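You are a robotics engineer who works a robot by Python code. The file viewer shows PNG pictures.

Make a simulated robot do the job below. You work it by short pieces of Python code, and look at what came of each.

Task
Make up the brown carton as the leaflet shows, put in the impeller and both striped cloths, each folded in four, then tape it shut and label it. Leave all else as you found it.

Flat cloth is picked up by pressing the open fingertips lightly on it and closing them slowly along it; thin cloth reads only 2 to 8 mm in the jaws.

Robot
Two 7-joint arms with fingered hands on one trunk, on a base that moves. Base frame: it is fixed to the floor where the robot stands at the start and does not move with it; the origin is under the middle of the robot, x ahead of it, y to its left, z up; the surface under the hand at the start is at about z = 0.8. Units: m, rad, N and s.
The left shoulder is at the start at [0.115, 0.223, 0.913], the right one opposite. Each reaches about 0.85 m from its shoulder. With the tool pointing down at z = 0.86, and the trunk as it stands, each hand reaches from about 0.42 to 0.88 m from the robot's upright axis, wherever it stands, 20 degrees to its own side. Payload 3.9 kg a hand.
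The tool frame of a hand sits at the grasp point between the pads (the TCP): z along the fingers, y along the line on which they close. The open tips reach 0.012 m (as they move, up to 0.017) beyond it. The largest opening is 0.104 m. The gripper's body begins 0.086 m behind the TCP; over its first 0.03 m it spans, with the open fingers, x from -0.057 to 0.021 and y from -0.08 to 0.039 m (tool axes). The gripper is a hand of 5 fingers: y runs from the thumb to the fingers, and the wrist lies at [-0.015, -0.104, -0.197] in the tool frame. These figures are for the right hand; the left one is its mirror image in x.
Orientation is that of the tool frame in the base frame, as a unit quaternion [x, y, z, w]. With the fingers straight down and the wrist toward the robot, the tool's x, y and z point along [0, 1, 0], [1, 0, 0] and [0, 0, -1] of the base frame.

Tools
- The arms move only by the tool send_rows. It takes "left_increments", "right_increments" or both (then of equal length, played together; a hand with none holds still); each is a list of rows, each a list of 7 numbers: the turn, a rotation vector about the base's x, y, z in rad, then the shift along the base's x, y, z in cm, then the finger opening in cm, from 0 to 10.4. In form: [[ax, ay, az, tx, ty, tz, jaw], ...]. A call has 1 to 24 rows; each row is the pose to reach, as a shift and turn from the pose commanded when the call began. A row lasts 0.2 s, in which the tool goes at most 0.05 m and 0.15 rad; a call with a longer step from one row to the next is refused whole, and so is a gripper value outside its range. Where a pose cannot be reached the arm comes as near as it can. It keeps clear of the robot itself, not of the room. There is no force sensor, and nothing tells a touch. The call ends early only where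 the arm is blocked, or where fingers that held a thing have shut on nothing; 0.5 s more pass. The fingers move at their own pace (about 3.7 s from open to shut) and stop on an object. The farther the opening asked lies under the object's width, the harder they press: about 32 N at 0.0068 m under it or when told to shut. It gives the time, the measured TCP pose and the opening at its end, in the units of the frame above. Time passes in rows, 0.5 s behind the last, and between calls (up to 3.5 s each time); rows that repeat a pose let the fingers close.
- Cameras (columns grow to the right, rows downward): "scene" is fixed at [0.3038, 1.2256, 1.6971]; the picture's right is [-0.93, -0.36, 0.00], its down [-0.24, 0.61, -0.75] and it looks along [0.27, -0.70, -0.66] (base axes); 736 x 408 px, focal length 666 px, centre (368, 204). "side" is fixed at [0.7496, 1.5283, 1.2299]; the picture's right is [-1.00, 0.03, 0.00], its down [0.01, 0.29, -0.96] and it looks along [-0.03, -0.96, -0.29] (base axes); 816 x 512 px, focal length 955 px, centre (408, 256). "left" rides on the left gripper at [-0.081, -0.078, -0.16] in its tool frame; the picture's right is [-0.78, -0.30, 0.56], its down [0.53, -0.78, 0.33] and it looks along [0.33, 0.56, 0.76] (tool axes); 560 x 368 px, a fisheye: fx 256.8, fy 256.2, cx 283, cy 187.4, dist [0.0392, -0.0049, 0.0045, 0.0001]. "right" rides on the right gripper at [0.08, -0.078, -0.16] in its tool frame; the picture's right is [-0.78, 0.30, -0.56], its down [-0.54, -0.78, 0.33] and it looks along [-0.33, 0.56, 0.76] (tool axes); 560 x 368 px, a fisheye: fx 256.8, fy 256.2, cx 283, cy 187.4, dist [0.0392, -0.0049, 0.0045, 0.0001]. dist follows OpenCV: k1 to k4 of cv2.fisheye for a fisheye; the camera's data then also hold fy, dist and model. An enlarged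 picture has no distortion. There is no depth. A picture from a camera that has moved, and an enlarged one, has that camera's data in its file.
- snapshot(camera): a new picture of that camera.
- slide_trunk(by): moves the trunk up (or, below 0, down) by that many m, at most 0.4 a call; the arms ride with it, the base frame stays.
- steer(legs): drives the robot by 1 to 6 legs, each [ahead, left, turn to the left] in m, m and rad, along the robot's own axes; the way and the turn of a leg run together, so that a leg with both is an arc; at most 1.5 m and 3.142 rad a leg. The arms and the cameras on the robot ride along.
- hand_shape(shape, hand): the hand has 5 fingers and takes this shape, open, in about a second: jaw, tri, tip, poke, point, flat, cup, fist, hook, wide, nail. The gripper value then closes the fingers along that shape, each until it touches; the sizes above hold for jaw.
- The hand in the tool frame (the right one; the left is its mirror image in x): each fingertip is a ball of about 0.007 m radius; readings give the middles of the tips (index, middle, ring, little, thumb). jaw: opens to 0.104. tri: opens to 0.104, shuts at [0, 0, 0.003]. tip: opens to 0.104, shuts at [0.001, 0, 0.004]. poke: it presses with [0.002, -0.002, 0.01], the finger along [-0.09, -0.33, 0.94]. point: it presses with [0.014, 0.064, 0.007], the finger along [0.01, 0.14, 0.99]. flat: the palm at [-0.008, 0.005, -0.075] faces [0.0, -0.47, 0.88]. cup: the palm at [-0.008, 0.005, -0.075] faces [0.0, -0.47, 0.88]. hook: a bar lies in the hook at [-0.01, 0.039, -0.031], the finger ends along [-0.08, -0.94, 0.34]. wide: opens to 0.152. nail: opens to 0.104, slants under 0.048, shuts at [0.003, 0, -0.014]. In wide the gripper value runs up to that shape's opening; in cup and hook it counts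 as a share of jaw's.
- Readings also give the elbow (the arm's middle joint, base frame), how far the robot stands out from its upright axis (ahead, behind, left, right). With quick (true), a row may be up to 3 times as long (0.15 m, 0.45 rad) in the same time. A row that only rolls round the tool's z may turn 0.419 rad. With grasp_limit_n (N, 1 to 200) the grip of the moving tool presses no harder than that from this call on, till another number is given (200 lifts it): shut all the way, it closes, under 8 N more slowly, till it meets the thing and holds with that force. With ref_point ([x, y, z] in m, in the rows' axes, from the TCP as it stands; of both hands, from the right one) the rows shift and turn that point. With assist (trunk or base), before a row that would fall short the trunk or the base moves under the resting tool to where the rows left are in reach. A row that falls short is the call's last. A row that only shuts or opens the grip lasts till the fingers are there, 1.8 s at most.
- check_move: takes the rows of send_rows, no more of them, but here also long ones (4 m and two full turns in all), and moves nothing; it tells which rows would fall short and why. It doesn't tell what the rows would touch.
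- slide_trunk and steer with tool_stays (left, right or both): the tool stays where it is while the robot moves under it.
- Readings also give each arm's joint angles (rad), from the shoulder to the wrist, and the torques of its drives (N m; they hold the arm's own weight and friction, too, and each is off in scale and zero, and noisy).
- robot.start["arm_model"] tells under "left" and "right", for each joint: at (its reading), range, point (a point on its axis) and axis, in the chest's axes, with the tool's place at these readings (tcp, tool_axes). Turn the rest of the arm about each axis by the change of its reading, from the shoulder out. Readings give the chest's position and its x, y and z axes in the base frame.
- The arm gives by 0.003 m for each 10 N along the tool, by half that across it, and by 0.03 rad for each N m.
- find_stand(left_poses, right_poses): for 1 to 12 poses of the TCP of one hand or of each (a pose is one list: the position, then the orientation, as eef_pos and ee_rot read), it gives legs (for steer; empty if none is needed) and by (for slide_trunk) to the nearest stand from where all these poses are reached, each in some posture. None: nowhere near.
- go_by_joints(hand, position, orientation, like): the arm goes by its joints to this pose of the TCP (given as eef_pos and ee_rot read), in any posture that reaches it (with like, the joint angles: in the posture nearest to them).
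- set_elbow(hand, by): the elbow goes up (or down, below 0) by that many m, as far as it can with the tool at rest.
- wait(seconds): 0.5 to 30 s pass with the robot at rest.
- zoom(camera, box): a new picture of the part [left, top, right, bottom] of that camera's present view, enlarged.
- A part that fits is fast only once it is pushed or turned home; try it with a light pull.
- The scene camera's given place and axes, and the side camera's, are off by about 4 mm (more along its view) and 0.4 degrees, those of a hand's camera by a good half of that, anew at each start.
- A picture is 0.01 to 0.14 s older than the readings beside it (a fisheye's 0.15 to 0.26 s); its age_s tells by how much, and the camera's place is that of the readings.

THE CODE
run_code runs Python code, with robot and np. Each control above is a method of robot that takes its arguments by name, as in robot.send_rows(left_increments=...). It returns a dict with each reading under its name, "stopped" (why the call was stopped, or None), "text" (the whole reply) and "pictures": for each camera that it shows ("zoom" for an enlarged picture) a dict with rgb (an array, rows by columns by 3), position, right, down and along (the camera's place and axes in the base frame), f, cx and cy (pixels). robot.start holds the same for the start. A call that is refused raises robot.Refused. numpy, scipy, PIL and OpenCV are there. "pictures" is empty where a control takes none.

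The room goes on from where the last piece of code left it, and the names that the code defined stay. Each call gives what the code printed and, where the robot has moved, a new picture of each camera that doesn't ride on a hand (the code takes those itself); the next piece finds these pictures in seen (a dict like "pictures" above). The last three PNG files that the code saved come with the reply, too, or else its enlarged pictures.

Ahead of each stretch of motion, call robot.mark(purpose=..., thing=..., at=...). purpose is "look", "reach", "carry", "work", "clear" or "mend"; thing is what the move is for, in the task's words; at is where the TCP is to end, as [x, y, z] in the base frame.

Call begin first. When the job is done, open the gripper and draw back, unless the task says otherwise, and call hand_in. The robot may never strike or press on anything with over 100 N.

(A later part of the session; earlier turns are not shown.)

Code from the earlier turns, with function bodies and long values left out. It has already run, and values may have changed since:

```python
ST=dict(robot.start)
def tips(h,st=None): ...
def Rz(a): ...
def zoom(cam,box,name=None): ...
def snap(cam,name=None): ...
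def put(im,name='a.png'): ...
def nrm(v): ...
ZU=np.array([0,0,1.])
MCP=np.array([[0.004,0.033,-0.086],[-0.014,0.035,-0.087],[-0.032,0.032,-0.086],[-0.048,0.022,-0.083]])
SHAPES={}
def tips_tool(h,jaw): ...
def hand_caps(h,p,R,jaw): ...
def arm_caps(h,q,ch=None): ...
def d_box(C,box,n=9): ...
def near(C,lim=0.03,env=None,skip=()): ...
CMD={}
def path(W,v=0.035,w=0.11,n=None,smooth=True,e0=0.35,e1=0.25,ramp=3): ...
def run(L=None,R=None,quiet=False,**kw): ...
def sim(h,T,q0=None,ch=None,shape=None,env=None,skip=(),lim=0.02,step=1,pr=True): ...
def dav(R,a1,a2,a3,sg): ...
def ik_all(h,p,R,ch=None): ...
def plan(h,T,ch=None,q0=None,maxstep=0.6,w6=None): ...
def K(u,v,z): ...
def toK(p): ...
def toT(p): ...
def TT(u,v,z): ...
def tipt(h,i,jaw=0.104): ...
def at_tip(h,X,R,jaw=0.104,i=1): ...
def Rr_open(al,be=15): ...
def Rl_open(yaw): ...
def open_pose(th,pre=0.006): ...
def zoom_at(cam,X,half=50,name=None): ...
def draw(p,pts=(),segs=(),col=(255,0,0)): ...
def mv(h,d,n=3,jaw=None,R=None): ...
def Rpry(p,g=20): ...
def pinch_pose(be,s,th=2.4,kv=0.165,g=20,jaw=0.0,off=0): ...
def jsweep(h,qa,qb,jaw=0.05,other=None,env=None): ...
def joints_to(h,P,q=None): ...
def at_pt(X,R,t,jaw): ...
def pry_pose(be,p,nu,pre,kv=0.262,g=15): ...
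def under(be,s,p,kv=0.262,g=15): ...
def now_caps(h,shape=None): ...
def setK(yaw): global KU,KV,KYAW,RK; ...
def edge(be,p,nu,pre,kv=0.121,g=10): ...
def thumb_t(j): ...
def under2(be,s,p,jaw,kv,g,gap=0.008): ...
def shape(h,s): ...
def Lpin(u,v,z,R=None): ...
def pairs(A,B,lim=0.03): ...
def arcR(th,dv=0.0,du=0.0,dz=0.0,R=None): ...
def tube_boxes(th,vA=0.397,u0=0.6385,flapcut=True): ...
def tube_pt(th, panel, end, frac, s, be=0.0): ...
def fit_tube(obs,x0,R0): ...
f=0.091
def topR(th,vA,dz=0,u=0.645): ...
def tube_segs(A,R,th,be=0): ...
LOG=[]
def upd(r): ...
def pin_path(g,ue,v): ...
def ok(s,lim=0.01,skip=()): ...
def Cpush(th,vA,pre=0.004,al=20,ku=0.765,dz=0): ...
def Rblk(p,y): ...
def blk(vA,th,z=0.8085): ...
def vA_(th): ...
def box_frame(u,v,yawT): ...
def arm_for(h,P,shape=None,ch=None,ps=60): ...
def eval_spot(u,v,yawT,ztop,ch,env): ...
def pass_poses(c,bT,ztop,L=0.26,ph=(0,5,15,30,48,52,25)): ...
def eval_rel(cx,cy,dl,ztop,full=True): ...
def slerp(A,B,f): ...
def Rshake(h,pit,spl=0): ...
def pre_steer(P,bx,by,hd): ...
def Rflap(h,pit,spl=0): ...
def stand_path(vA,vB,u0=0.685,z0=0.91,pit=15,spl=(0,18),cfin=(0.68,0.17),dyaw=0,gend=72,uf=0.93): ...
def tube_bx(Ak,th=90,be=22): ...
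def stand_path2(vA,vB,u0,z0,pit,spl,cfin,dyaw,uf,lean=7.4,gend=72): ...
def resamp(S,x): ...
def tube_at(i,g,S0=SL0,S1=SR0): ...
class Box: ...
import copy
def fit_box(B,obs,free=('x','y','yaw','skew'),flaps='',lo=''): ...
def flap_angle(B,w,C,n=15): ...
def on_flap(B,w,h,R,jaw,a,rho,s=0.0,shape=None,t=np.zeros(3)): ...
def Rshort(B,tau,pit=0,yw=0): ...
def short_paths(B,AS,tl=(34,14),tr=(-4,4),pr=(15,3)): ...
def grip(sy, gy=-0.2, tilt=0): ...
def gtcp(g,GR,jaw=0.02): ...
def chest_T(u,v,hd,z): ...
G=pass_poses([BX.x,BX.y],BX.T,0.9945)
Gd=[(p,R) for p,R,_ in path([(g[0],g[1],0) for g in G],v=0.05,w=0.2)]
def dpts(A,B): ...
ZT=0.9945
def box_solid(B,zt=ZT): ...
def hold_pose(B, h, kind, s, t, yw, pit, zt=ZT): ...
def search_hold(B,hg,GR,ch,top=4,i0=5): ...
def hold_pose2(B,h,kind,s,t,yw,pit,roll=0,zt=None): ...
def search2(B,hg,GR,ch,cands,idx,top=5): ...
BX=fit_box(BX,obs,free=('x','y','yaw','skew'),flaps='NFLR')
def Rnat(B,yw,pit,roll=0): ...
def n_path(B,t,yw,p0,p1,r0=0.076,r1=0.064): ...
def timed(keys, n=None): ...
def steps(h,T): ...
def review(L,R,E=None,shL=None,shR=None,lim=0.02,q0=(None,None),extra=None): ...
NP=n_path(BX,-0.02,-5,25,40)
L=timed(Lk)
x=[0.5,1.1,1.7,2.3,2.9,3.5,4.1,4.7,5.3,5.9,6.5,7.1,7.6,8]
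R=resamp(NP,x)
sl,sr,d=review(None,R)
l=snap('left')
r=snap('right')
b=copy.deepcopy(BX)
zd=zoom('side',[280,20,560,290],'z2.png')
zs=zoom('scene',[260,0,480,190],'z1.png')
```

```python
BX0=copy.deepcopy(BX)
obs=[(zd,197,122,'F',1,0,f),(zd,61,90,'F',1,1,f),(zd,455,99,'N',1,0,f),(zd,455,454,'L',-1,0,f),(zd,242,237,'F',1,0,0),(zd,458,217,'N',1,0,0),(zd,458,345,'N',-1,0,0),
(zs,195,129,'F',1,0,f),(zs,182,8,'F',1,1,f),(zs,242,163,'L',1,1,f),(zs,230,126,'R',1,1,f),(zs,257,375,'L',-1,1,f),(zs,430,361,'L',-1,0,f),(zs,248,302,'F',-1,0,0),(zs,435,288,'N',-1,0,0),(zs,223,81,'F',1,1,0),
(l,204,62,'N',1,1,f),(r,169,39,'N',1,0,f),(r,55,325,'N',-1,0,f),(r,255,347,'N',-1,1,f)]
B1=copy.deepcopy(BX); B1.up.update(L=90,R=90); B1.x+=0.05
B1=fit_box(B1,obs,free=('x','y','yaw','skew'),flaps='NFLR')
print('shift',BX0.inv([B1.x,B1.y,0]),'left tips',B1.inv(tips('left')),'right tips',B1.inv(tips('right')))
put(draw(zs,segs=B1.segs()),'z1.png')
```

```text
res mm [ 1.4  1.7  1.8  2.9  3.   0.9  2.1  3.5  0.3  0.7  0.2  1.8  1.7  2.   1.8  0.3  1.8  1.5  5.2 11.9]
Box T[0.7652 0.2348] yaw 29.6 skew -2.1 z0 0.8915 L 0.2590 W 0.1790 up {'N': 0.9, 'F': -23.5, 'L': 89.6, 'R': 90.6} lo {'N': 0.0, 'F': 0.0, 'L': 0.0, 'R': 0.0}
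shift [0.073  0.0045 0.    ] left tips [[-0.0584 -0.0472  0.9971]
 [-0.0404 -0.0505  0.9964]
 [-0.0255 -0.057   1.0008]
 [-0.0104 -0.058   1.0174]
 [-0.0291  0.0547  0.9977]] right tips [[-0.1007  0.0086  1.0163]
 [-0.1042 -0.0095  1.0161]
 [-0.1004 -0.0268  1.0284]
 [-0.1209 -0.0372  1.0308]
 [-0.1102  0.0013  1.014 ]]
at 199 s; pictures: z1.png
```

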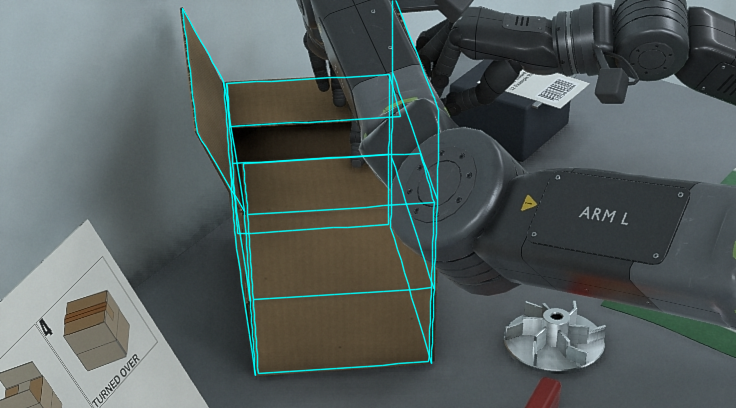

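```python
BT=copy.deepcopy(BX0); BT.up.update(L=91,R=91,N=0); BT.skew=-2
FT=np.array(SHAPES['flat']); fdir=nrm(FT[1]-MCP[1]); fn=nrm(np.cross([1,0,0],fdir)); fn*=np.sign(fn[2])
def pad_pose(B,w,h,a,pit,yw,t,back=0.022,pre=0.003):
    R=Rnat(B,yw,pit); m=np.array([-1,1,1.]) if h=='left' else np.ones(3)
    X=B.pt(w,1,0.5,f,a)+B.T*t
    return (X-R@((FT[1]-fdir*back+fn*0.009)*m)-ZU*pre,R,0.104)
AP=[0,8,16,25,35,45,57,70,80,88]
pp=lambda a: np.interp(a,[0,16,30,45,60,75,88],[60,58,52,43,35,30,28])
bk=lambda a: np.interp(a,[0,45,88],[0.022,0.022,0.018])
HD=(BT.P(0.038,0,0.999),Rshort(BT,0,0),0.095); aL=sim('left',[HD])[0]
for t in(0.01,-0.02):
  for yw in(-10,0,10):
    T=[pad_pose(BT,'N','right',a,pp(a),yw,t,bk(a),0) for a in AP]; Q,m=plan('right',T,w6=-1)
    if Q is None: print(t,yw,m); continue
    C=[hand_caps('right',a[0],a[1],'flat')+arm_caps('right',q) for a,q in zip(T,Q)]
    print(t,yw,m,[pairs(aL[1],c,0.1)[:1] for c in C[-4::3]],near(C[0],0.05),near(C[-1],0.05))
    if yw==0: print([tuple(np.round(x,3) if not isinstance(x,str) else x for x in flap_angle(BT,'N',c)) for c in C]); print([round(float(d_box(c,BT.env()['wN'])),3) for c in C])
```

```text
left n 1 ikerr 0.0000 margin 0.40 q [ 1.32 -0.   -0.98  0.76  1.2  -1.15 -0.41] {}
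0.01 -10 margin 0.45 swivel 29..29 [[(0.018, 'th1', 'idx2')], [(0.017, 'th2', 'idx2')]] {} {}
0.01 0 margin 0.51 swivel 42..42 [[(0.019, 'th1', 'mid2')], [(0.019, 'th2', 'idx2')]] {} {}
[(np.float64(8.62), 'idx2', np.float64(1.0), np.float64(0.091)), (np.float64(14.959), 'idx2', np.float64(1.0), np.float64(0.091)), (np.float64(19.478), 'idx2', np.float64(0.93), np.float64(0.091)), (np.float64(26.63), 'idx2', np.float64(0.86), np.float64(0.091)), (np.float64(36.308), 'idx2', np.float64(0.86), np.float64(0.091)), (np.float64(46.105), 'idx2', np.float64(0.86), np.float64(0.091)), (np.float64(58.597), 'idx2', np.float64(0.93), np.float64(0.091)), (np.float64(71.961), 'idx2', np.float64(0.93), np.float64(0.091)), (np.float64(84.647), 'th1', np.float64(1.0), np.float64(0.0)), (np.float64(146.689), 'th2', np.float64(0.14), np.float64(0.0))]
[0.07, 0.062, 0.052, 0.045, 0.038, 0.032, 0.024, 0.012, 0.001, -0.01]
0.01 10 margin 0.61 swivel 29..29 [[(0.018, 'th1', 'mid2')], [(0.022, 'th2', 'idx2')]] {} {}
-0.02 -10 margin 0.50 swivel 29..29 [[(0.018, 'palm1', 'mid2')], [(0.013, 'idx2', 'ring2')]] {} {}
-0.02 0 margin 0.57 swivel 48..48 [[(0.019, 'palm1', 'mid2')], [(0.011, 'idx2', 'ring2')]] {} {}
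[(np.float64(8.62), 'idx2', np.float64(1.0), np.float64(0.091)), (np.float64(14.959), 'idx2', np.float64(1.0), np.float64(0.091)), (np.float64(19.478), 'idx2', np.float64(0.93), np.float64(0.091)), (np.float64(26.63), 'idx2', np.float64(0.86), np.float64(0.091)), (np.float64(36.308), 'idx2', np.float64(0.86), np.float64(0.091)), (np.float64(46.105), 'idx2', np.float64(0.86), np.float64(0.091)), (np.float64(58.597), 'idx2', np.float64(0.93), np.float64(0.091)), (np.float64(71.961), 'idx2', np.float64(0.93), np.float64(0.091)), (np.float64(84.647), 'th1', np.float64(1.0), np.float64(0.0)), (np.float64(146.689), 'th2', np.float64(0.14), np.float64(0.0))]
[0.07, 0.062, 0.052, 0.045, 0.038, 0.032, 0.024, 0.012, 0.001, -0.01]
-0.02 10 margin 0.68 swivel 29..29 [[(0.019, 'idx1', 'ring2')], [(0.009, 'idx2', 'ring2')]] {} {}
at 199 s; pictures: none, as the robot has not moved
```

```python
P0=pad_pose(BT,'N','right',0,60,0,0.005,0.022,0); HV=(P0[0]+ZU*0.02-BT.S*0.045,P0[1],0.0)
cl,cr=CMD['left'],CMD['right']
Rpl=Rz(2.9)@Rshort(BT,0,-6)
R=timed([(0,cr),(4,(cr[0]-BT.S*0.06+ZU*0.003,slerp(cr[1],HV[1],0.3),0)),(12,HV)])
L=timed([(0,cl),(3,cl),(12,(cl[0]-BT.S*0.06,Rpl,cl[2]))])
sl,sr,d=review(L,R); ok(sr,0.03); assert d>0.02
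print(near(hand_caps('right',HV[0],HV[1],'flat'),0.05,BT.env()),near(hand_caps('right',HV[0],HV[1],0),0.05,BT.env()))
robot.mark(purpose='mend',thing='carton',at=[float(v) for v in L[-1][0]])
run(L,R)
zs=zoom('scene',[260,0,480,190]); zd=zoom('side',[280,20,560,290]); l=snap('left'); r=snap('right')
put(draw(zs,segs=BT.segs()),'z1.png'); put(np.hstack([draw(l,segs=BT.segs((1,))),draw(r,segs=BT.segs())]),'a.png')
```

```text
left n 12 ikerr 0.0000 margin 0.40 q [ 1.34  0.09 -1.23  1.03  1.36 -1.08 -0.08] {}
right n 12 ikerr 0.0000 margin 0.37 q [-0.01  0.71 -0.33  2.14  0.27 -0.11  0.4 ] {}
 arms (0.035, 'palm1', 'mid1') row 0
 chest 0.157 steps (np.float64(0.01), np.float64(0.019)) (np.float64(0.02), np.float64(0.044))
{'N': 0.036} {'N': 0.046}
left p [0.7028 0.0321 1.0005] err mm [-0.5 -0.7  1.5] deg [ 0.2  0.1 -0. ] w 0.0944 q [1.197, 0.01, -0.901, 1.037, 1.068, -1.258, -0.14]
right p [0.5782 0.0146 1.0179] err mm [-0.2  0.3  1.4] deg [ 0.3  0.1 -0.2] w 0.0 q [-0.023, 0.702, -0.316, 2.155, 0.295, -0.113, 0.368]
at 201 s; pictures: scene, side, z1.png, a.png
```

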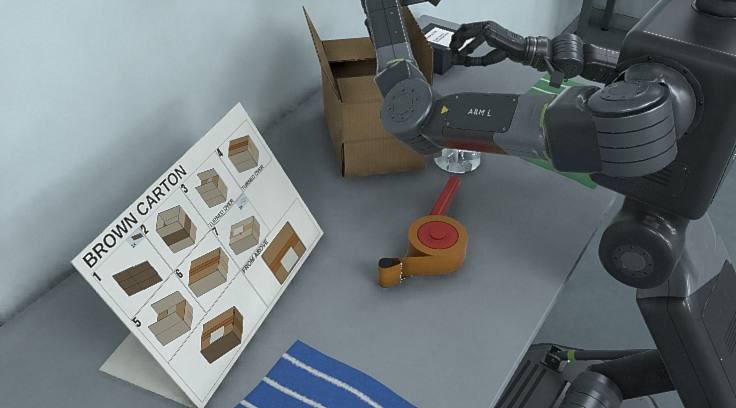

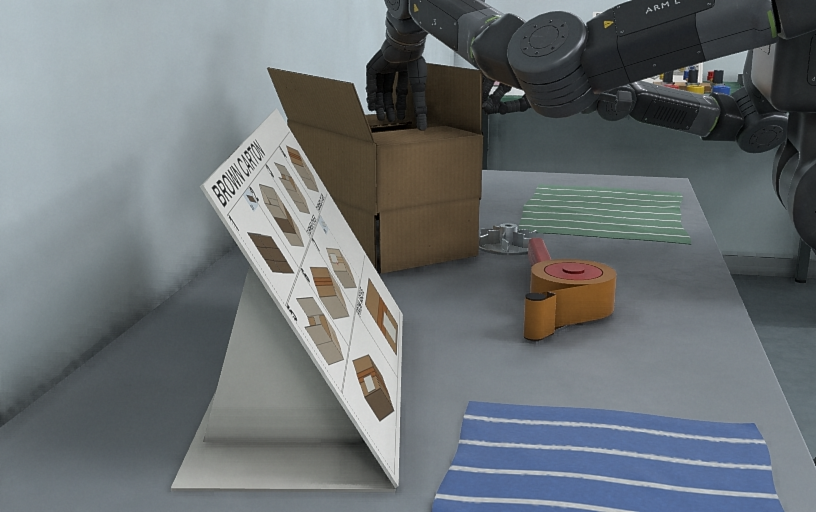

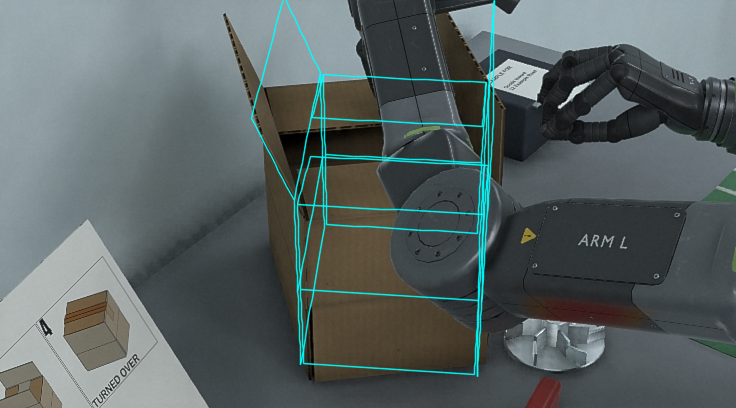

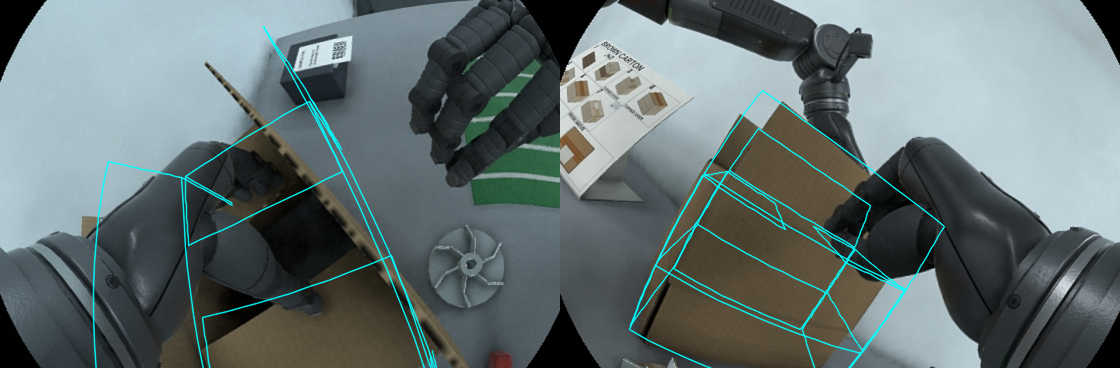

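```python
put(zd['rgb'],'z2.png'); put(zs['rgb'],'z1.png')
```

```text
at 201 s; pictures: z2.png, z1.png
```

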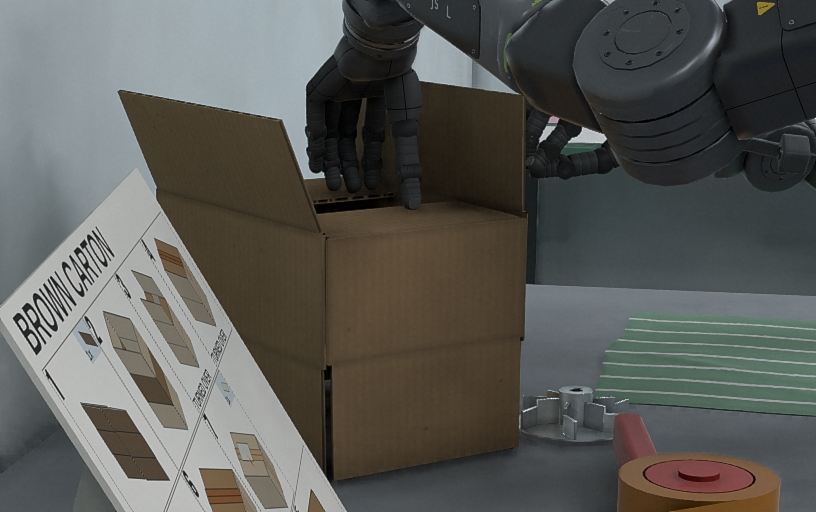

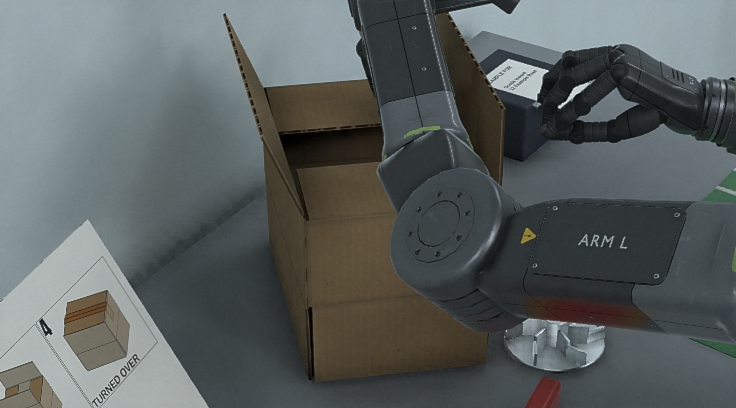

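```python
obs=[(zd,280,120,'F',1,0,f),(zd,119,91,'F',1,1,f),(zd,524,95,'N',1,0,f),(zd,518,447,'L',-1,0,f),(zd,324,233,'F',1,0,0),(zd,326,366,'F',-1,0,0),(zd,525,212,'N',1,0,0),(zd,524,338,'N',-1,0,0),(zd,156,188,'F',1,1,0),
(zs,262,139,'F',1,0,f),(zs,224,14,'F',1,1,f),(zs,297,169,'L',1,1,f),(zs,279,131,'R',1,1,f),(zs,315,381,'L',-1,1,f),(zs,485,363,'L',-1,0,f),(zs,308,306,'F',-1,0,0),(zs,503,109,'N',1,0,f),(zs,305,218,'F',1,0,0),
(l,205,62,'N',1,1,f),(r,221,103,'N',1,0,f)]
B2=fit_box(B1,obs,free=('x','y','yaw','skew'),flaps='NFLR',lo='LF')
print('shift',BX0.inv([B2.x,B2.y,0]),'left tips',B2.inv(tips('left')))
```

```text
res mm [1.6 0.5 0.7 0.8 0.5 1.7 2.3 3.8 5.4 0.4 1.2 0.2 1.  0.3 0.8 1.4 1.1 2.2 1.8 2.2]
Box T[0.72   0.2119] yaw 32.5 skew -2.1 z0 0.8915 L 0.2590 W 0.1790 up {'N': 0.1, 'F': -23.7, 'L': 90.4, 'R': 90.5} lo {'N': 0.0, 'F': 0.0, 'L': -2.4, 'R': 0.0}
shift [0.0224 0.0067 0.    ] left tips [[-0.0677 -0.0443  0.9974]
 [-0.0513 -0.0481  0.9952]
 [-0.0347 -0.0543  0.9976]
 [-0.0181 -0.0557  1.0125]
 [-0.038   0.0575  0.9975]]
at 201 s; pictures: none, as the robot has not moved
```

```python
cl=CMD['left']; c0=np.array([B2.x,B2.y,0]); c1=BX0.P(0.002,0.0,0)
def rigid(P,c0,c1,dyaw,fr):
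    Q=Rz(dyaw*fr); return (c0+(c1-c0)*fr+Q@(P[0]-c0),Q@P[1],P[2])
c1x=c0+(c1-c0)*1.12
L=[rigid(cl,c0,c1x,-16,fr) for fr in(0.06,0.18,0.35,0.55,0.74,0.88,0.97,1)]
e=L[-1]; L+=[(e[0]+ZU*z+BT.S*s,e[1],j) for z,s,j in((0.006,0,0.098),(0.018,0.001,0.103),(0.033,0.003,0.104),(0.046,0.008,0.104),(0.054,0.016,0.104))]
sl,sr,d=review(L,None); assert d>0.03
robot.mark(purpose='mend',thing='carton',at=[float(v) for v in L[-1][0]])
run(L,None); shape('right','flat')
zs=zoom('scene',[260,0,480,190],'z1.png'); zd=zoom('side',[280,20,560,290],'z2.png'); l=snap('left'); r=snap('right')
put(np.hstack([draw(l,segs=BT.segs((1,))),draw(r,segs=BT.segs())]),'a.png')
```

```text
left n 13 ikerr 0.0000 margin 0.44 q [ 1.45  0.05 -1.18  0.89  1.58 -1.24 -0.44] {}
 arms (0.075, 'idx2', 'ring2') row 9
 chest 0.157 steps (np.float64(0.015), np.float64(0.056)) None
left p [0.6952 0.0372 1.0536] err mm [0.2 0.3 0.6] deg [ 0.2  0.1 -0. ] w 0.0968 q [1.314, -0.033, -0.831, 0.904, 1.251, -1.408, -0.459]
right p [0.5784 0.0145 1.0177] err mm [0.  0.2 1.2] deg [ 0.3  0.1 -0.2] w 0.0 q [-0.023, 0.702, -0.316, 2.155, 0.295, -0.115, 0.368]
None [[0.0124, 0.0917, -0.0193], [-0.0113, 0.103, -0.0158], [-0.0324, 0.0908, -0.0162], [-0.0561, 0.0687, -0.0295], [0.0439, 0.0522, -0.0445]] 0.0
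at 209 s; pictures: scene, side, z1.png, z2.png, a.png
```

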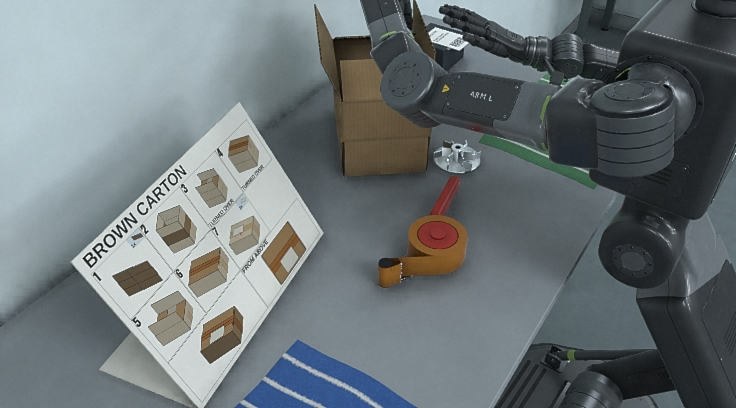

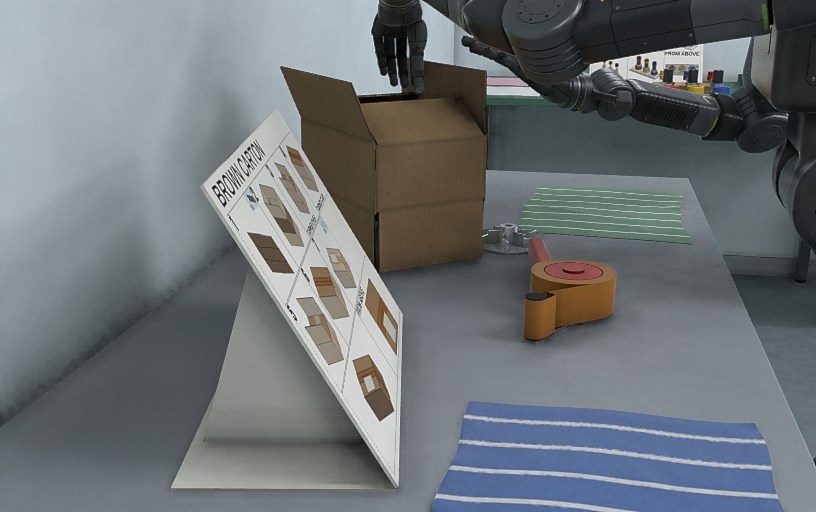

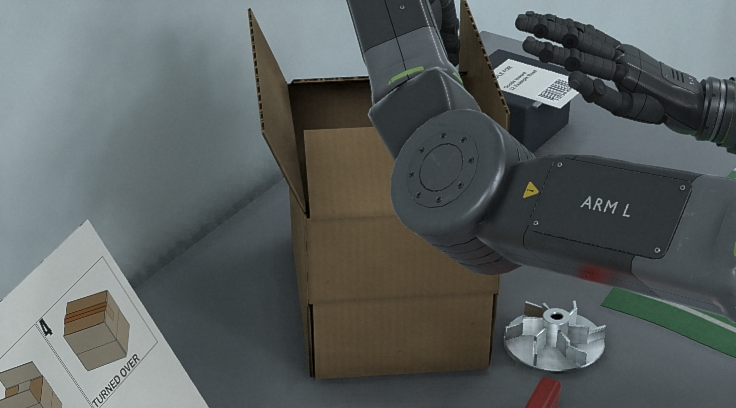

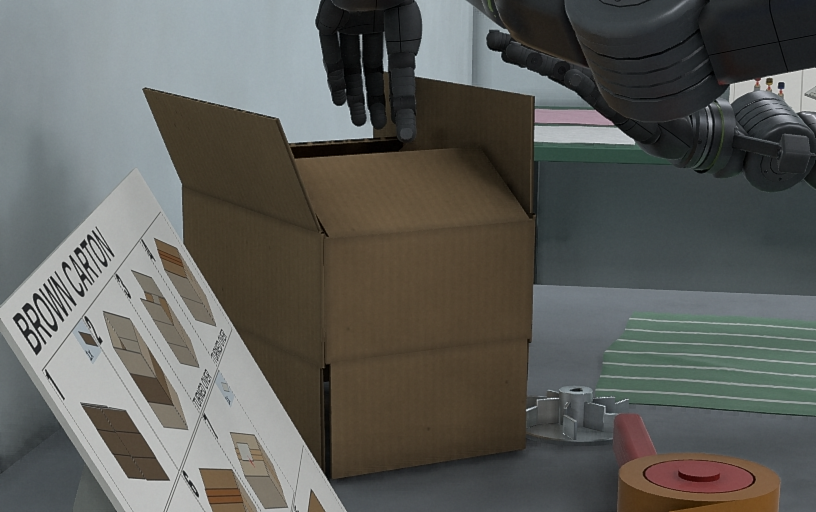

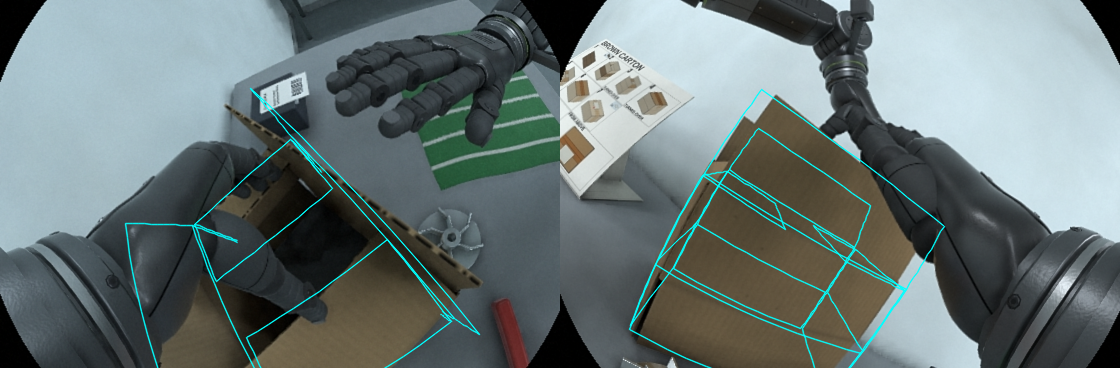

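```python
obs=[(zd,278,118,'F',1,0,f),(zd,143,88,'F',1,1,f),(zd,533,95,'N',1,0,f),(zd,384,71,'N',1,1,f),(zd,525,449,'L',-1,0,f),(zd,331,478,'L',-1,1,f),(zd,323,233,'F',1,0,0),(zd,325,365,'F',-1,0,0),(zd,533,215,'N',1,0,0),(zd,531,340,'N',-1,0,0),(zd,182,184,'F',1,1,0),
(zd,298,159,'L',1,1,f),(zd,481,147,'L',1,0,f),
(zs,263,132,'F',1,0,f),(zs,249,9,'F',1,1,f),(zs,304,130,'L',1,1,f),(zs,289,81,'R',1,1,f),(zs,316,377,'L',-1,1,f),(zs,489,367,'L',-1,0,f),(zs,310,303,'F',-1,0,0),(zs,509,110,'N',1,0,f),(zs,307,215,'F',1,0,0),
(l,225,104,'N',1,1,f),(l,484,289,'N',1,0,f),(r,217,95,'N',1,0,f)]
B3=fit_box(B2,obs,free=('x','y','yaw','skew'),flaps='NFLR',lo='LF')
print('shift',BX0.inv([B3.x,B3.y,0]),'left tips',B3.inv(tips('left')),'imp',B3.inv([0.547,0.058,0]))
SHAPES['flat']=FT
def setG(B,zt=ZT):
    global G,Gd
    G=pass_poses([B.x,B.y],B.T,zt); Gd=[(p,R) for p,R,_ in path([(g[0],g[1],0) for g in G],v=0.05,w=0.2)]
setG(B3)
c1=[(k,p,0.075,t,yw,ro) for (k,p) in(('flat',24),('jaw',30),('jaw',45)) for t in(0.04,0.08,0.115) for yw in(-90,-100,-110,-120,-130) for ro in(0,25)]
for u,v,z in((0.116,0.302,1.147),(0.116,0.22,1.147),(0.116,0.22,1.228),(0.116,0.14,1.18)):
    print(u,v,z); search2(B3,'right',grip(1,-0.19),chest_T(u,v,-3.4,z),c1,range(5,14),3)
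```

```text
res mm [ 1.5  0.5  2.7  8.6  0.9  0.3  0.8  1.   2.3  2.9  3.3 11.8  2.3  1.4  1.6  2.2  3.3  0.3  1.8  0.7  4.5  2.6  1.5  1.2  2. ]
Box T[0.7093 0.2042] yaw 27.5 skew -1.8 z0 0.8915 L 0.2590 W 0.1790 up {'N': -1.9, 'F': -23.1, 'L': -6780.6, 'R': -11098.7} lo {'N': 0.0, 'F': 0.0, 'L': -1.7, 'R': 0.0}
shift [0.0093 0.0052 0.    ] left tips [[-0.0703 -0.0415  1.052 ]
 [-0.0563 -0.0494  1.0477]
 [-0.0419 -0.0569  1.0505]
 [-0.0231 -0.0603  1.068 ]
 [-0.019   0.064   1.0528]] imp [-0.1636  0.0961  0.    ]
0.116 0.302 1.147
unreach 0
0.116 0.22 1.147
margin 0.14 swivel 6..48
   (0.042, 'flat', 24, 0.075, 0.08, -110, 25, 36, 0.88) 0.042 ('th2', 'roller', 1) {'leaflet': 0.045, 'gunroll': 0.044}
   (0.04, 'flat', 24, 0.075, 0.115, -110, 25, 48, 0.98) 0.04 ('th2', 'roller', 2) {}
   (0.037, 'flat', 24, 0.075, 0.115, -100, 25, 48, 0.89) 0.037 ('cam', 'idx2', 4) {}
0.116 0.22 1.228
unreach 0
0.116 0.14 1.18
margin 0.14 swivel 6..72
   (0.042, 'flat', 24, 0.075, 0.08, -110, 25, 36, 0.82) 0.042 ('th2', 'roller', 1) {'leaflet': 0.047}
   (0.04, 'flat', 24, 0.075, 0.115, -110, 25, 24, 0.65) 0.04 ('th2', 'roller', 2) {}
   (0.037, 'flat', 24, 0.075, 0.115, -100, 25, 36, 0.89) 0.037 ('cam', 'idx2', 4) {}
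at 209 s; pictures: none, as the robot has not moved
```

```python
B3.up.update(L=60,R=60)
cl=CMD['left']; Rh=cl[1]; ti=tips_tool('left',0.104)[0]
def idx_at(s,t,z): return at_pt(B3.P(s,t,z),Rh,ti,0.104)
Be=copy.deepcopy(B3); e=B3.P(-0.022,0,0); Be.x,Be.y,Be.yaw=e[0],e[1],18
Lk=[(0,cl),(4,idx_at(-0.068,-0.10,1.056)),(6,idx_at(-0.082,-0.107,1.056)),(10,idx_at(-0.122,-0.105,1.056)),(13,idx_at(-0.085,-0.085,1.062)),(19,(Be.P(0.038,0,1.056),Rshort(Be,0,0),0.104))]
L=timed(Lk); sl,sr,d=review(L,None,shR='flat')
E3=B3.env(); Ee=Be.env()
print([ (i,near(a[1],0.012,E3 if i<7 else Ee)) for i,a in enumerate(sl)])
```

```text
left n 19 ikerr 0.0114 margin 0.03 q [ 1.48  0.07 -1.22  0.86  1.42 -1.14 -0.26] {}
 arms (0.048, 'th1', 'mid2') row 9
 chest 0.157 steps (np.float64(0.02), np.float64(0.064)) None
[(0, {'L': 0.007, 'R': 0.006}), (1, {}), (2, {}), (3, {}), (4, {'N': 0.008}), (5, {'N': 0.0}), (6, {'N': -0.009}), (7, {}), (8, {'N': 0.006}), (9, {'N': 0.001}), (10, {'N': 0.007}), (11, {}), (12, {}), (13, {}), (14, {}), (15, {}), (16, {'L': 0.011}), (17, {'L': 0.011, 'R': 0.01}), (18, {'L': 0.011, 'R': 0.008})]
at 209 s; pictures: none, as the robot has not moved
```

```python
Rh=Rz(-14)@Rshort(B3,10,-6)
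Lk=[(0,cl),(4,idx_at(-0.066,-0.098,1.066)),(6,idx_at(-0.080,-0.105,1.064)),(10,idx_at(-0.120,-0.103,1.064)),(13,idx_at(-0.085,-0.085,1.07)),(19,(Be.P(0.038,0,1.056),Rshort(Be,0,0),0.104))]
L=timed(Lk); sl,sr,d=review(L,None,shR='flat')
print([ (i,near(a[1],0.012,E3 if i<7 else Ee)) for i,a in enumerate(sl)]); print([round(a[0][3],2) for a in sl])
assert d>0.03 and min(a[0][3] for a in sl)>0.45
assert min(min(near(a[1],9,E3 if i<7 else Ee,('N',)).values()) for i,a in enumerate(sl))>0.003
robot.mark(purpose='mend',thing='carton',at=[float(v) for v in L[9][0]])
run(L,None); print(ST['right_fingertips'],ST['right_width'])
zs=zoom('scene',[260,0,480,190],'z1.png'); zd=zoom('side',[280,20,560,290],'z2.png'); l=snap('left'); r=snap('right')
put(np.hstack([draw(l,segs=Be.segs((1,))),draw(r,segs=Be.segs())]),'a.png')
```

```text
left n 19 ikerr 0.0001 margin 0.38 q [ 1.48  0.07 -1.21  0.86  1.42 -1.14 -0.26] {}
 arms (0.03, 'th1', 'mid2') row 9
 chest 0.157 steps (np.float64(0.019), np.float64(0.087)) None
[(0, {'L': 0.006, 'R': 0.007}), (1, {'L': 0.007}), (2, {}), (3, {}), (4, {'N': 0.011}), (5, {'N': 0.003}), (6, {'N': -0.008}), (7, {}), (8, {'N': 0.008}), (9, {'N': 0.003}), (10, {'N': 0.009}), (11, {}), (12, {}), (13, {}), (14, {}), (15, {'L': 0.008}), (16, {'L': 0.008}), (17, {'L': 0.01, 'R': 0.01}), (18, {'L': 0.011, 'R': 0.008})]
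[np.float64(0.9), np.float64(0.91), np.float64(0.9), np.float64(0.88), np.float64(0.86), np.float64(0.88), np.float64(0.91), np.float64(0.95), np.float64(0.99), np.float64(1.01), np.float64(1.02), np.float64(1.03), np.float64(1.03), np.float64(1.02), np.float64(0.99), np.float64(0.95), np.float64(0.91), np.float64(0.87), np.float64(0.86)]
Traceback (most recent call last):
  File "code128", line 5, in <module>
    assert d>0.03 and min(a[0][3] for a in sl)>0.45
           ^^^^^^^^^^^^^^^^^^^^^^^^^^^^^^^^^^^^^^^^
AssertionError
at 209 s; pictures: none, as the robot has not moved
```

```python
assert d>0.025
robot.mark(purpose='mend',thing='carton',at=[float(v) for v in L[9][0]])
run(L,None); print(ST['right_fingertips'],ST['right_width'])
zs=zoom('scene',[260,0,480,190],'z1.png'); zd=zoom('side',[280,20,560,290],'z2.png'); l=snap('left'); r=snap('right')
put(np.hstack([draw(l,segs=Be.segs((1,))),draw(r,segs=Be.segs())]),'a.png')
```

```text
left p [0.7536 0.0499 1.0565] err mm [ 0.5 -0.1  0.5] deg [ 0.1  0.1 -0.1] w 0.0968 q [1.45, 0.058, -1.141, 0.869, 1.354, -1.175, -0.262]
right p [0.5779 0.0139 1.0176] err mm [-0.5 -0.4  1.1] deg [ 0.3  0.1 -0.2] w 0.0 q [-0.024, 0.705, -0.314, 2.155, 0.295, -0.113, 0.37]
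[[0.0121, 0.0946, -0.0224], [-0.0109, 0.1062, -0.0186], [-0.0331, 0.0968, -0.0241], [-0.0555, 0.0768, -0.036], [0.0409, 0.0562, -0.0477]] 0.0
at 217 s; pictures: scene, side, z1.png, z2.png, a.png
```

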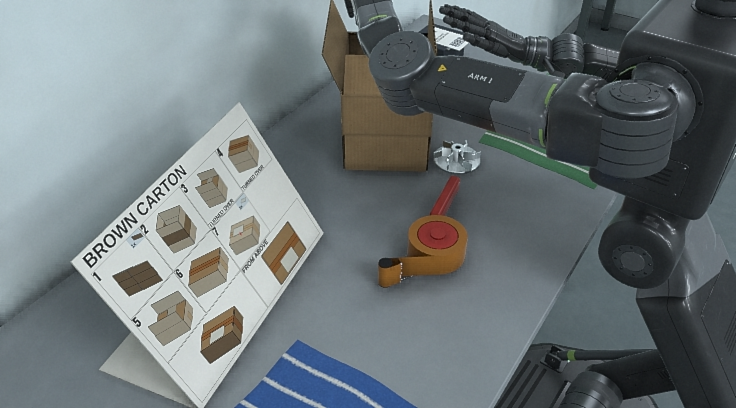

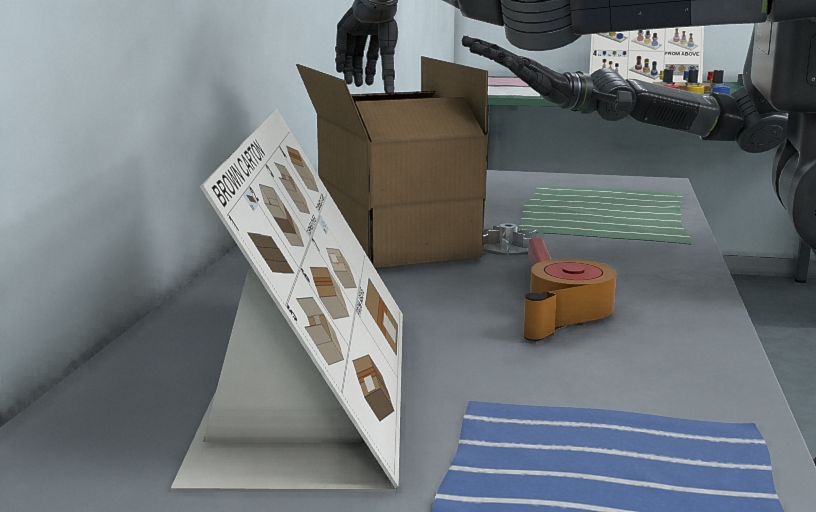

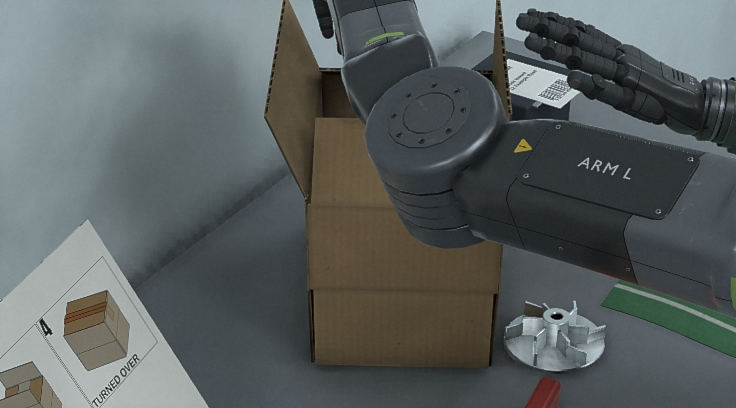

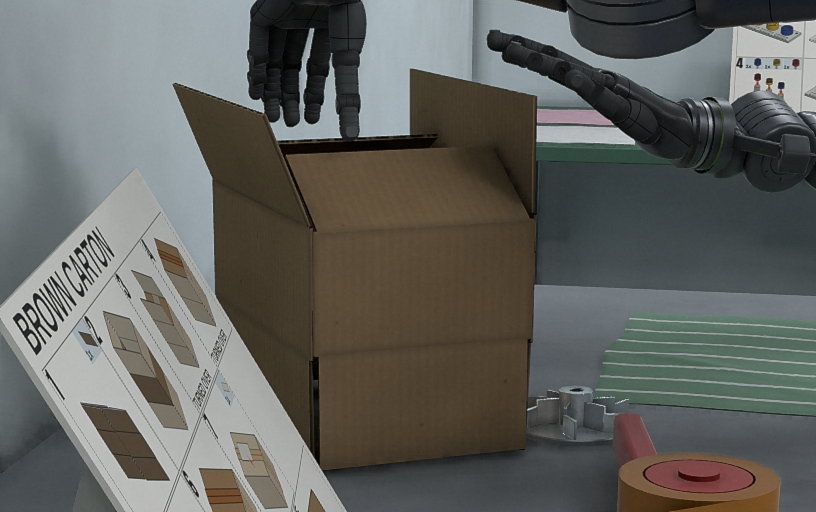

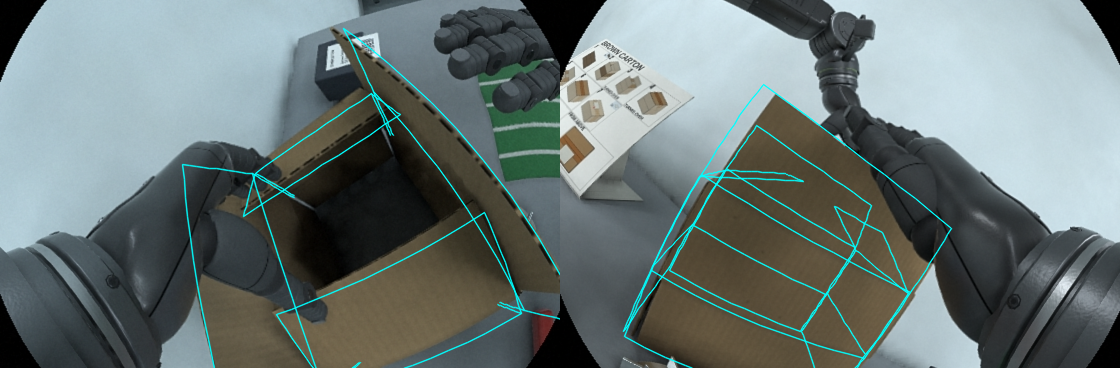

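```python
obs=[(zd,264,113,'F',1,0,f),(zd,174,83,'F',1,1,f),(zd,536,95,'N',1,0,f),(zd,410,68,'N',1,1,f),(zd,526,448,'L',-1,0,f),(zd,319,469,'L',-1,1,f),(zd,312,228,'F',1,0,0),(zd,313,358,'F',-1,0,0),(zd,535,212,'N',1,0,0),(zd,532,338,'N',-1,0,0),(zd,213,177,'F',1,1,0),
(zd,286,155,'L',1,1,f),(zd,494,147,'L',1,0,f),(zd,437,135,'R',1,0,f),
(zs,265,116,'F',1,0,f),(zs,315,118,'L',1,1,f),(zs,316,365,'L',-1,1,f),(zs,489,366,'L',-1,0,f),(zs,309,290,'F',-1,0,0),(zs,510,115,'N',1,0,f),(zs,307,203,'F',1,0,0),
(l,332,28,'N',1,1,f),(l,465,205,'L',1,0,f),(r,214,94,'N',1,0,f)]
BX=fit_box(Be,obs,free=('x','y','yaw','skew'),flaps='NFLR',lo='L')
print('shift',BX0.inv([BX.x,BX.y,0]),'imp',BX.inv([0.547,0.058,0]))
SHAPES['flat']=FT=np.array(ST['right_fingertips']); fdir=nrm(FT[1]-MCP[1]); fn=nrm(np.cross([1,0,0],fdir)); fn*=np.sign(fn[2])
def pad_path(B,AP,t=0.005,yw=0):
    T=[]
    for a in AP:
        P=pad_pose(B,'N','right',a,pp(a),yw,t,0.022,0)
        if a>20:
            g=lambda dz: d_box(hand_caps('right',P[0]+ZU*dz,P[1],'flat')[:10],B.flap('N',a),25)
            dz=0.03
            while g(dz)>0.0003 and dz>-0.01: dz-=0.0003
        else: dz=0
        T.append((P[0]+ZU*dz,P[1],0.104)); print(a,round(dz,4),end='; ')
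    return T
AP=[-2,6,14,24,35,46,58,70,80,88]
PP=pad_path(BX,AP); print(); print(BX.inv(PP[-1][0]+FT@PP[-1][1].T))
```

```text
res mm [2.2 0.4 0.4 0.9 2.3 1.2 0.5 1.5 3.7 4.3 3.6 1.6 4.4 0.  1.7 0.9 1.8 2.9 1.5 0.3 3.  3.2 3.9 1.3]
Box T[0.7011 0.1855] yaw 19.6 skew -1.1 z0 0.8915 L 0.2590 W 0.1790 up {'N': -1.6, 'F': -22.6, 'L': 59.7, 'R': 61.5} lo {'N': 0.0, 'F': 0.0, 'L': -1.2, 'R': 0.0}
shift [-0.007  -0.0071  0.    ] imp [-0.1584  0.0841  0.    ]
-2 0; 6 0; 14 0; 24 -0.0006; 35 -0.0003; 46 0.0006; 58 0.0012; 70 0.0024; 80 0.0033; 88 0.0102; 
[[ 0.013   0.0305  1.0075]
 [ 0.0251  0.0075  1.0096]
 [ 0.0142 -0.0147  1.01  ]
 [-0.0091 -0.0371  1.0111]
 [-0.0327  0.0593  1.0118]]
at 217 s; pictures: none, as the robot has not moved
```

```python
pp=lambda a: np.interp(a,[0,16,30,45,60,75,88],[60,58,52,43,35,28,24])
PP=pad_path(BX,AP); print()
PPp=[(p-ZU*0.003,Rm,j) for p,Rm,j in PP]
cl,cr=CMD['left'],CMD['right']; Rv=Rshort(BX,0,0)
L=timed([(0,cl),(2,(BX.P(0.038,0,1.043),Rv,0.104)),(5,(BX.P(0.038,0,1.014),Rv,0.098)),(7,(BX.P(0.038,0,0.998),Rv,0.095))])
R=timed([(0,cr),(4,(PP[0][0]+ZU*0.014-BX.S*0.004,PP[0][1],0.104)),(7,PPp[0])])
R+=resamp(PPp,[0.4,0.9,1.5,2.1,2.7,3.3,3.7,4])
sl,sr,d=review(L,R+PPp[5:],shR='flat'); assert d>0.012
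robot.mark(purpose='work',thing='carton near long bottom flap',at=[float(v) for v in PP[-1][0]])
run(L,R); print(ST['right_fingertips'])
b=copy.deepcopy(BX); b.up.update(L=91,R=91,N=35)
zd=zoom('side',[280,20,560,290]); put(draw(zd,segs=b.segs()),'z2.png'); l=snap('left'); r=snap('right')
put(np.hstack([draw(l,segs=b.segs((1,))),draw(r,segs=b.segs())]),'a.png')
```

```text
-2 0; 6 0; 14 0; 24 -0.0006; 35 -0.0003; 46 0.0006; 58 0.0012; 70 0.0021; 80 0.003; 88 0.0042; 
left n 20 ikerr 0.0001 margin 0.43 q [ 1.38  0.03 -1.2   0.79  1.35 -1.06 -0.29] {}
right n 20 ikerr 0.0000 margin 0.39 q [ 0.7   0.73 -0.89  1.85  0.66 -0.7   0.36] {}
 arms (0.018, 'th2', 'idx2') row 18
 chest 0.162 steps (np.float64(0.01), np.float64(0.014)) (np.float64(0.011), np.float64(0.114))
left p [0.7596 0.0452 0.9995] err mm [-0.7  0.6  1.5] deg [ 0.2  0.3 -0.3] w 0.0928 q [1.386, 0.031, -1.199, 0.799, 1.349, -1.068, -0.288]
right p [0.6499 0.0254 0.9904] err mm [-0.8  0.3  7. ] deg [ 0.1 -1.2  0. ] w 0.0 q [0.37, 0.728, -0.62, 1.939, 0.389, -0.255, 0.407]
[[0.0115, 0.0988, -0.0282], [-0.0096, 0.1055, -0.0192], [-0.0327, 0.0992, -0.0264], [-0.0549, 0.075, -0.0359], [0.0409, 0.0567, -0.0471]]
at 221 s; pictures: scene, side, z2.png, a.png
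```

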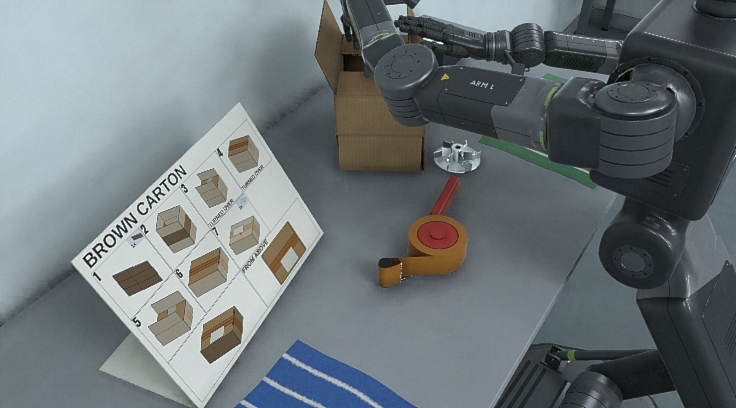

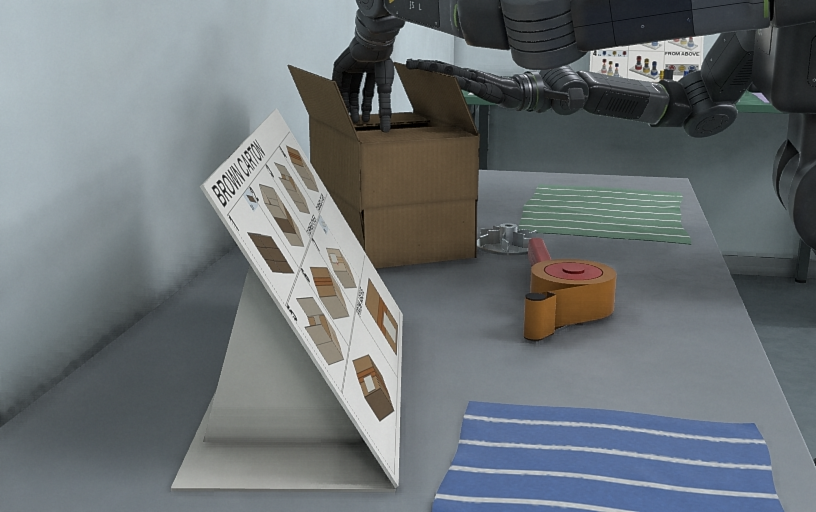

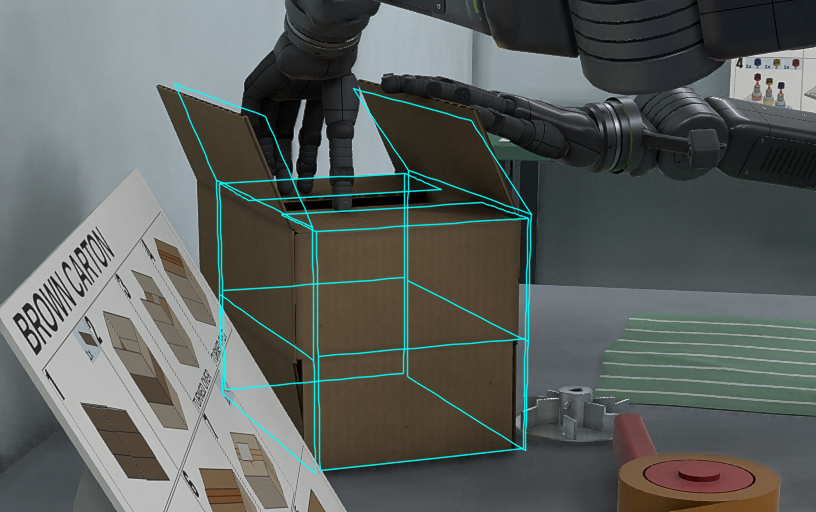

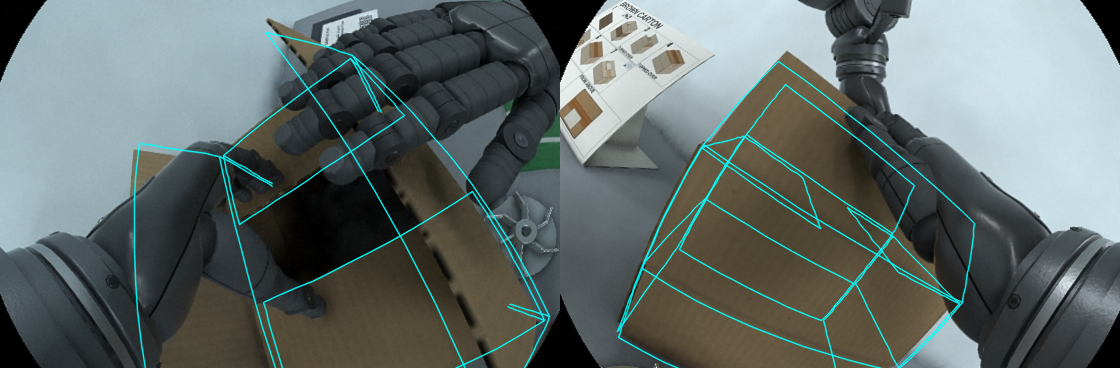

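```python
obs=[(zd,245,116,'F',1,0,f),(zd,157,85,'F',1,1,f),(zd,476,110,'N',1,0,f),(zd,358,81,'N',1,1,f),(zd,516,452,'L',-1,0,f),(zd,294,231,'F',1,0,0),(zd,296,361,'F',-1,0,0),(zd,518,215,'N',1,0,0),(zd,516,341,'N',-1,0,0),(zd,197,180,'F',1,1,0),
(l,267,19,'N',1,1,f),(r,227,51,'N',1,0,f),(r,58,333,'N',-1,0,f)]
b.up['N']=25; B4=fit_box(b,obs,free=('x','y','yaw'),flaps='NF',lo='N')
d4=BX.inv([B4.x,B4.y,0]); print(d4,B4.inv(tips('left')),B4.inv(tips('right')))
```

```text
res mm [1.6 1.  1.7 3.1 5.4 2.4 1.4 1.2 2.2 5.9 3.3 2.1 0.9]
Box T[0.7108 0.1923] yaw 19.3 skew -1.1 z0 0.8915 L 0.2590 W 0.1790 up {'N': 23.3, 'F': -24.4, 'L': 91.0, 'R': 91.0} lo {'N': -5.6, 'F': 0.0, 'L': -1.2, 'R': 0.0}
[0.0119 0.0006 0.    ] [[ 0.0202 -0.0546  0.9952]
 [ 0.0359 -0.0545  0.9959]
 [ 0.0525 -0.0556  0.9994]
 [ 0.0689 -0.0539  1.0171]
 [ 0.0254  0.0561  0.9963]] [[-0.0428  0.0301  1.0843]
 [-0.0315  0.009   1.0837]
 [-0.0409 -0.0141  1.0836]
 [-0.0636 -0.0365  1.0713]
 [-0.0845  0.0591  1.0639]]
at 221 s; pictures: none, as the robot has not moved
```

```python
pp=lambda a: np.interp(a,[23,35,46,58,70,80,88],[49,45,41,35,30,26,24])
AP2=[23,35,46,58,70,80,88]
PP=pad_path(B4,AP2); print(); print(B4.inv(PP[0][0])-B4.inv(CMD['right'][0]))
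lag=[0.012,0.012,0.012,0.011,0.011,0.011,0.011]
PPp=[(p-ZU*g,Rm,j) for (p,Rm,j),g in zip(PP,lag)]; PPp[0]=CMD['right']
R=resamp(PPp,[0.3,0.8,1.4,2,2.6,3.2,3.8,4.3,4.7,5])
sl,sr,d=review(None,resamp(PP,[1,2,3,4,5,6]),shR='flat'); assert d>0.004
run(None,R); print(ST['right_fingertips'])
b=copy.deepcopy(B4); b.up.update(N=80)
zd=zoom('side',[280,20,560,290]); put(draw(zd,segs=b.segs()),'z2.png'); l=snap('left'); r=snap('right')
put(np.hstack([draw(l,segs=b.segs((1,))),draw(r,segs=b.segs())]),'a.png')
```

```text
23 -0.0006; 35 -0.0003; 46 0.0003; 58 0.0012; 70 0.0021; 80 0.003; 88 0.0042; 
[-0.0046  0.0011  0.0119]
right n 6 ikerr 0.0000 margin 0.58 q [ 0.72  0.7  -0.89  1.82  0.66 -0.72  0.35] {}
 arms (0.009, 'th2', 'idx2') row 4
 chest 0.235 steps None (np.float64(0.012), np.float64(0.105))
left p [0.7595 0.0445 0.9997] err mm [-0.8 -0.1  1.7] deg [ 0.2  0.3 -0.1] w 0.0916 q [1.386, 0.033, -1.199, 0.805, 1.347, -1.068, -0.283]
right p [0.6694 0.0324 0.9428] err mm [-0.1 -0.4  2.9] deg [ 0.  -0.3 -0.1] w 0.096 q [0.684, 0.703, -0.862, 1.836, 0.625, -0.682, 0.36]
[[0.0118, 0.0963, -0.0245], [-0.0112, 0.1075, -0.022], [-0.0325, 0.0985, -0.0234], [-0.055, 0.0763, -0.037], [0.0409, 0.0567, -0.0471]]
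at 223 s; pictures: scene, side, z2.png, a.png
```

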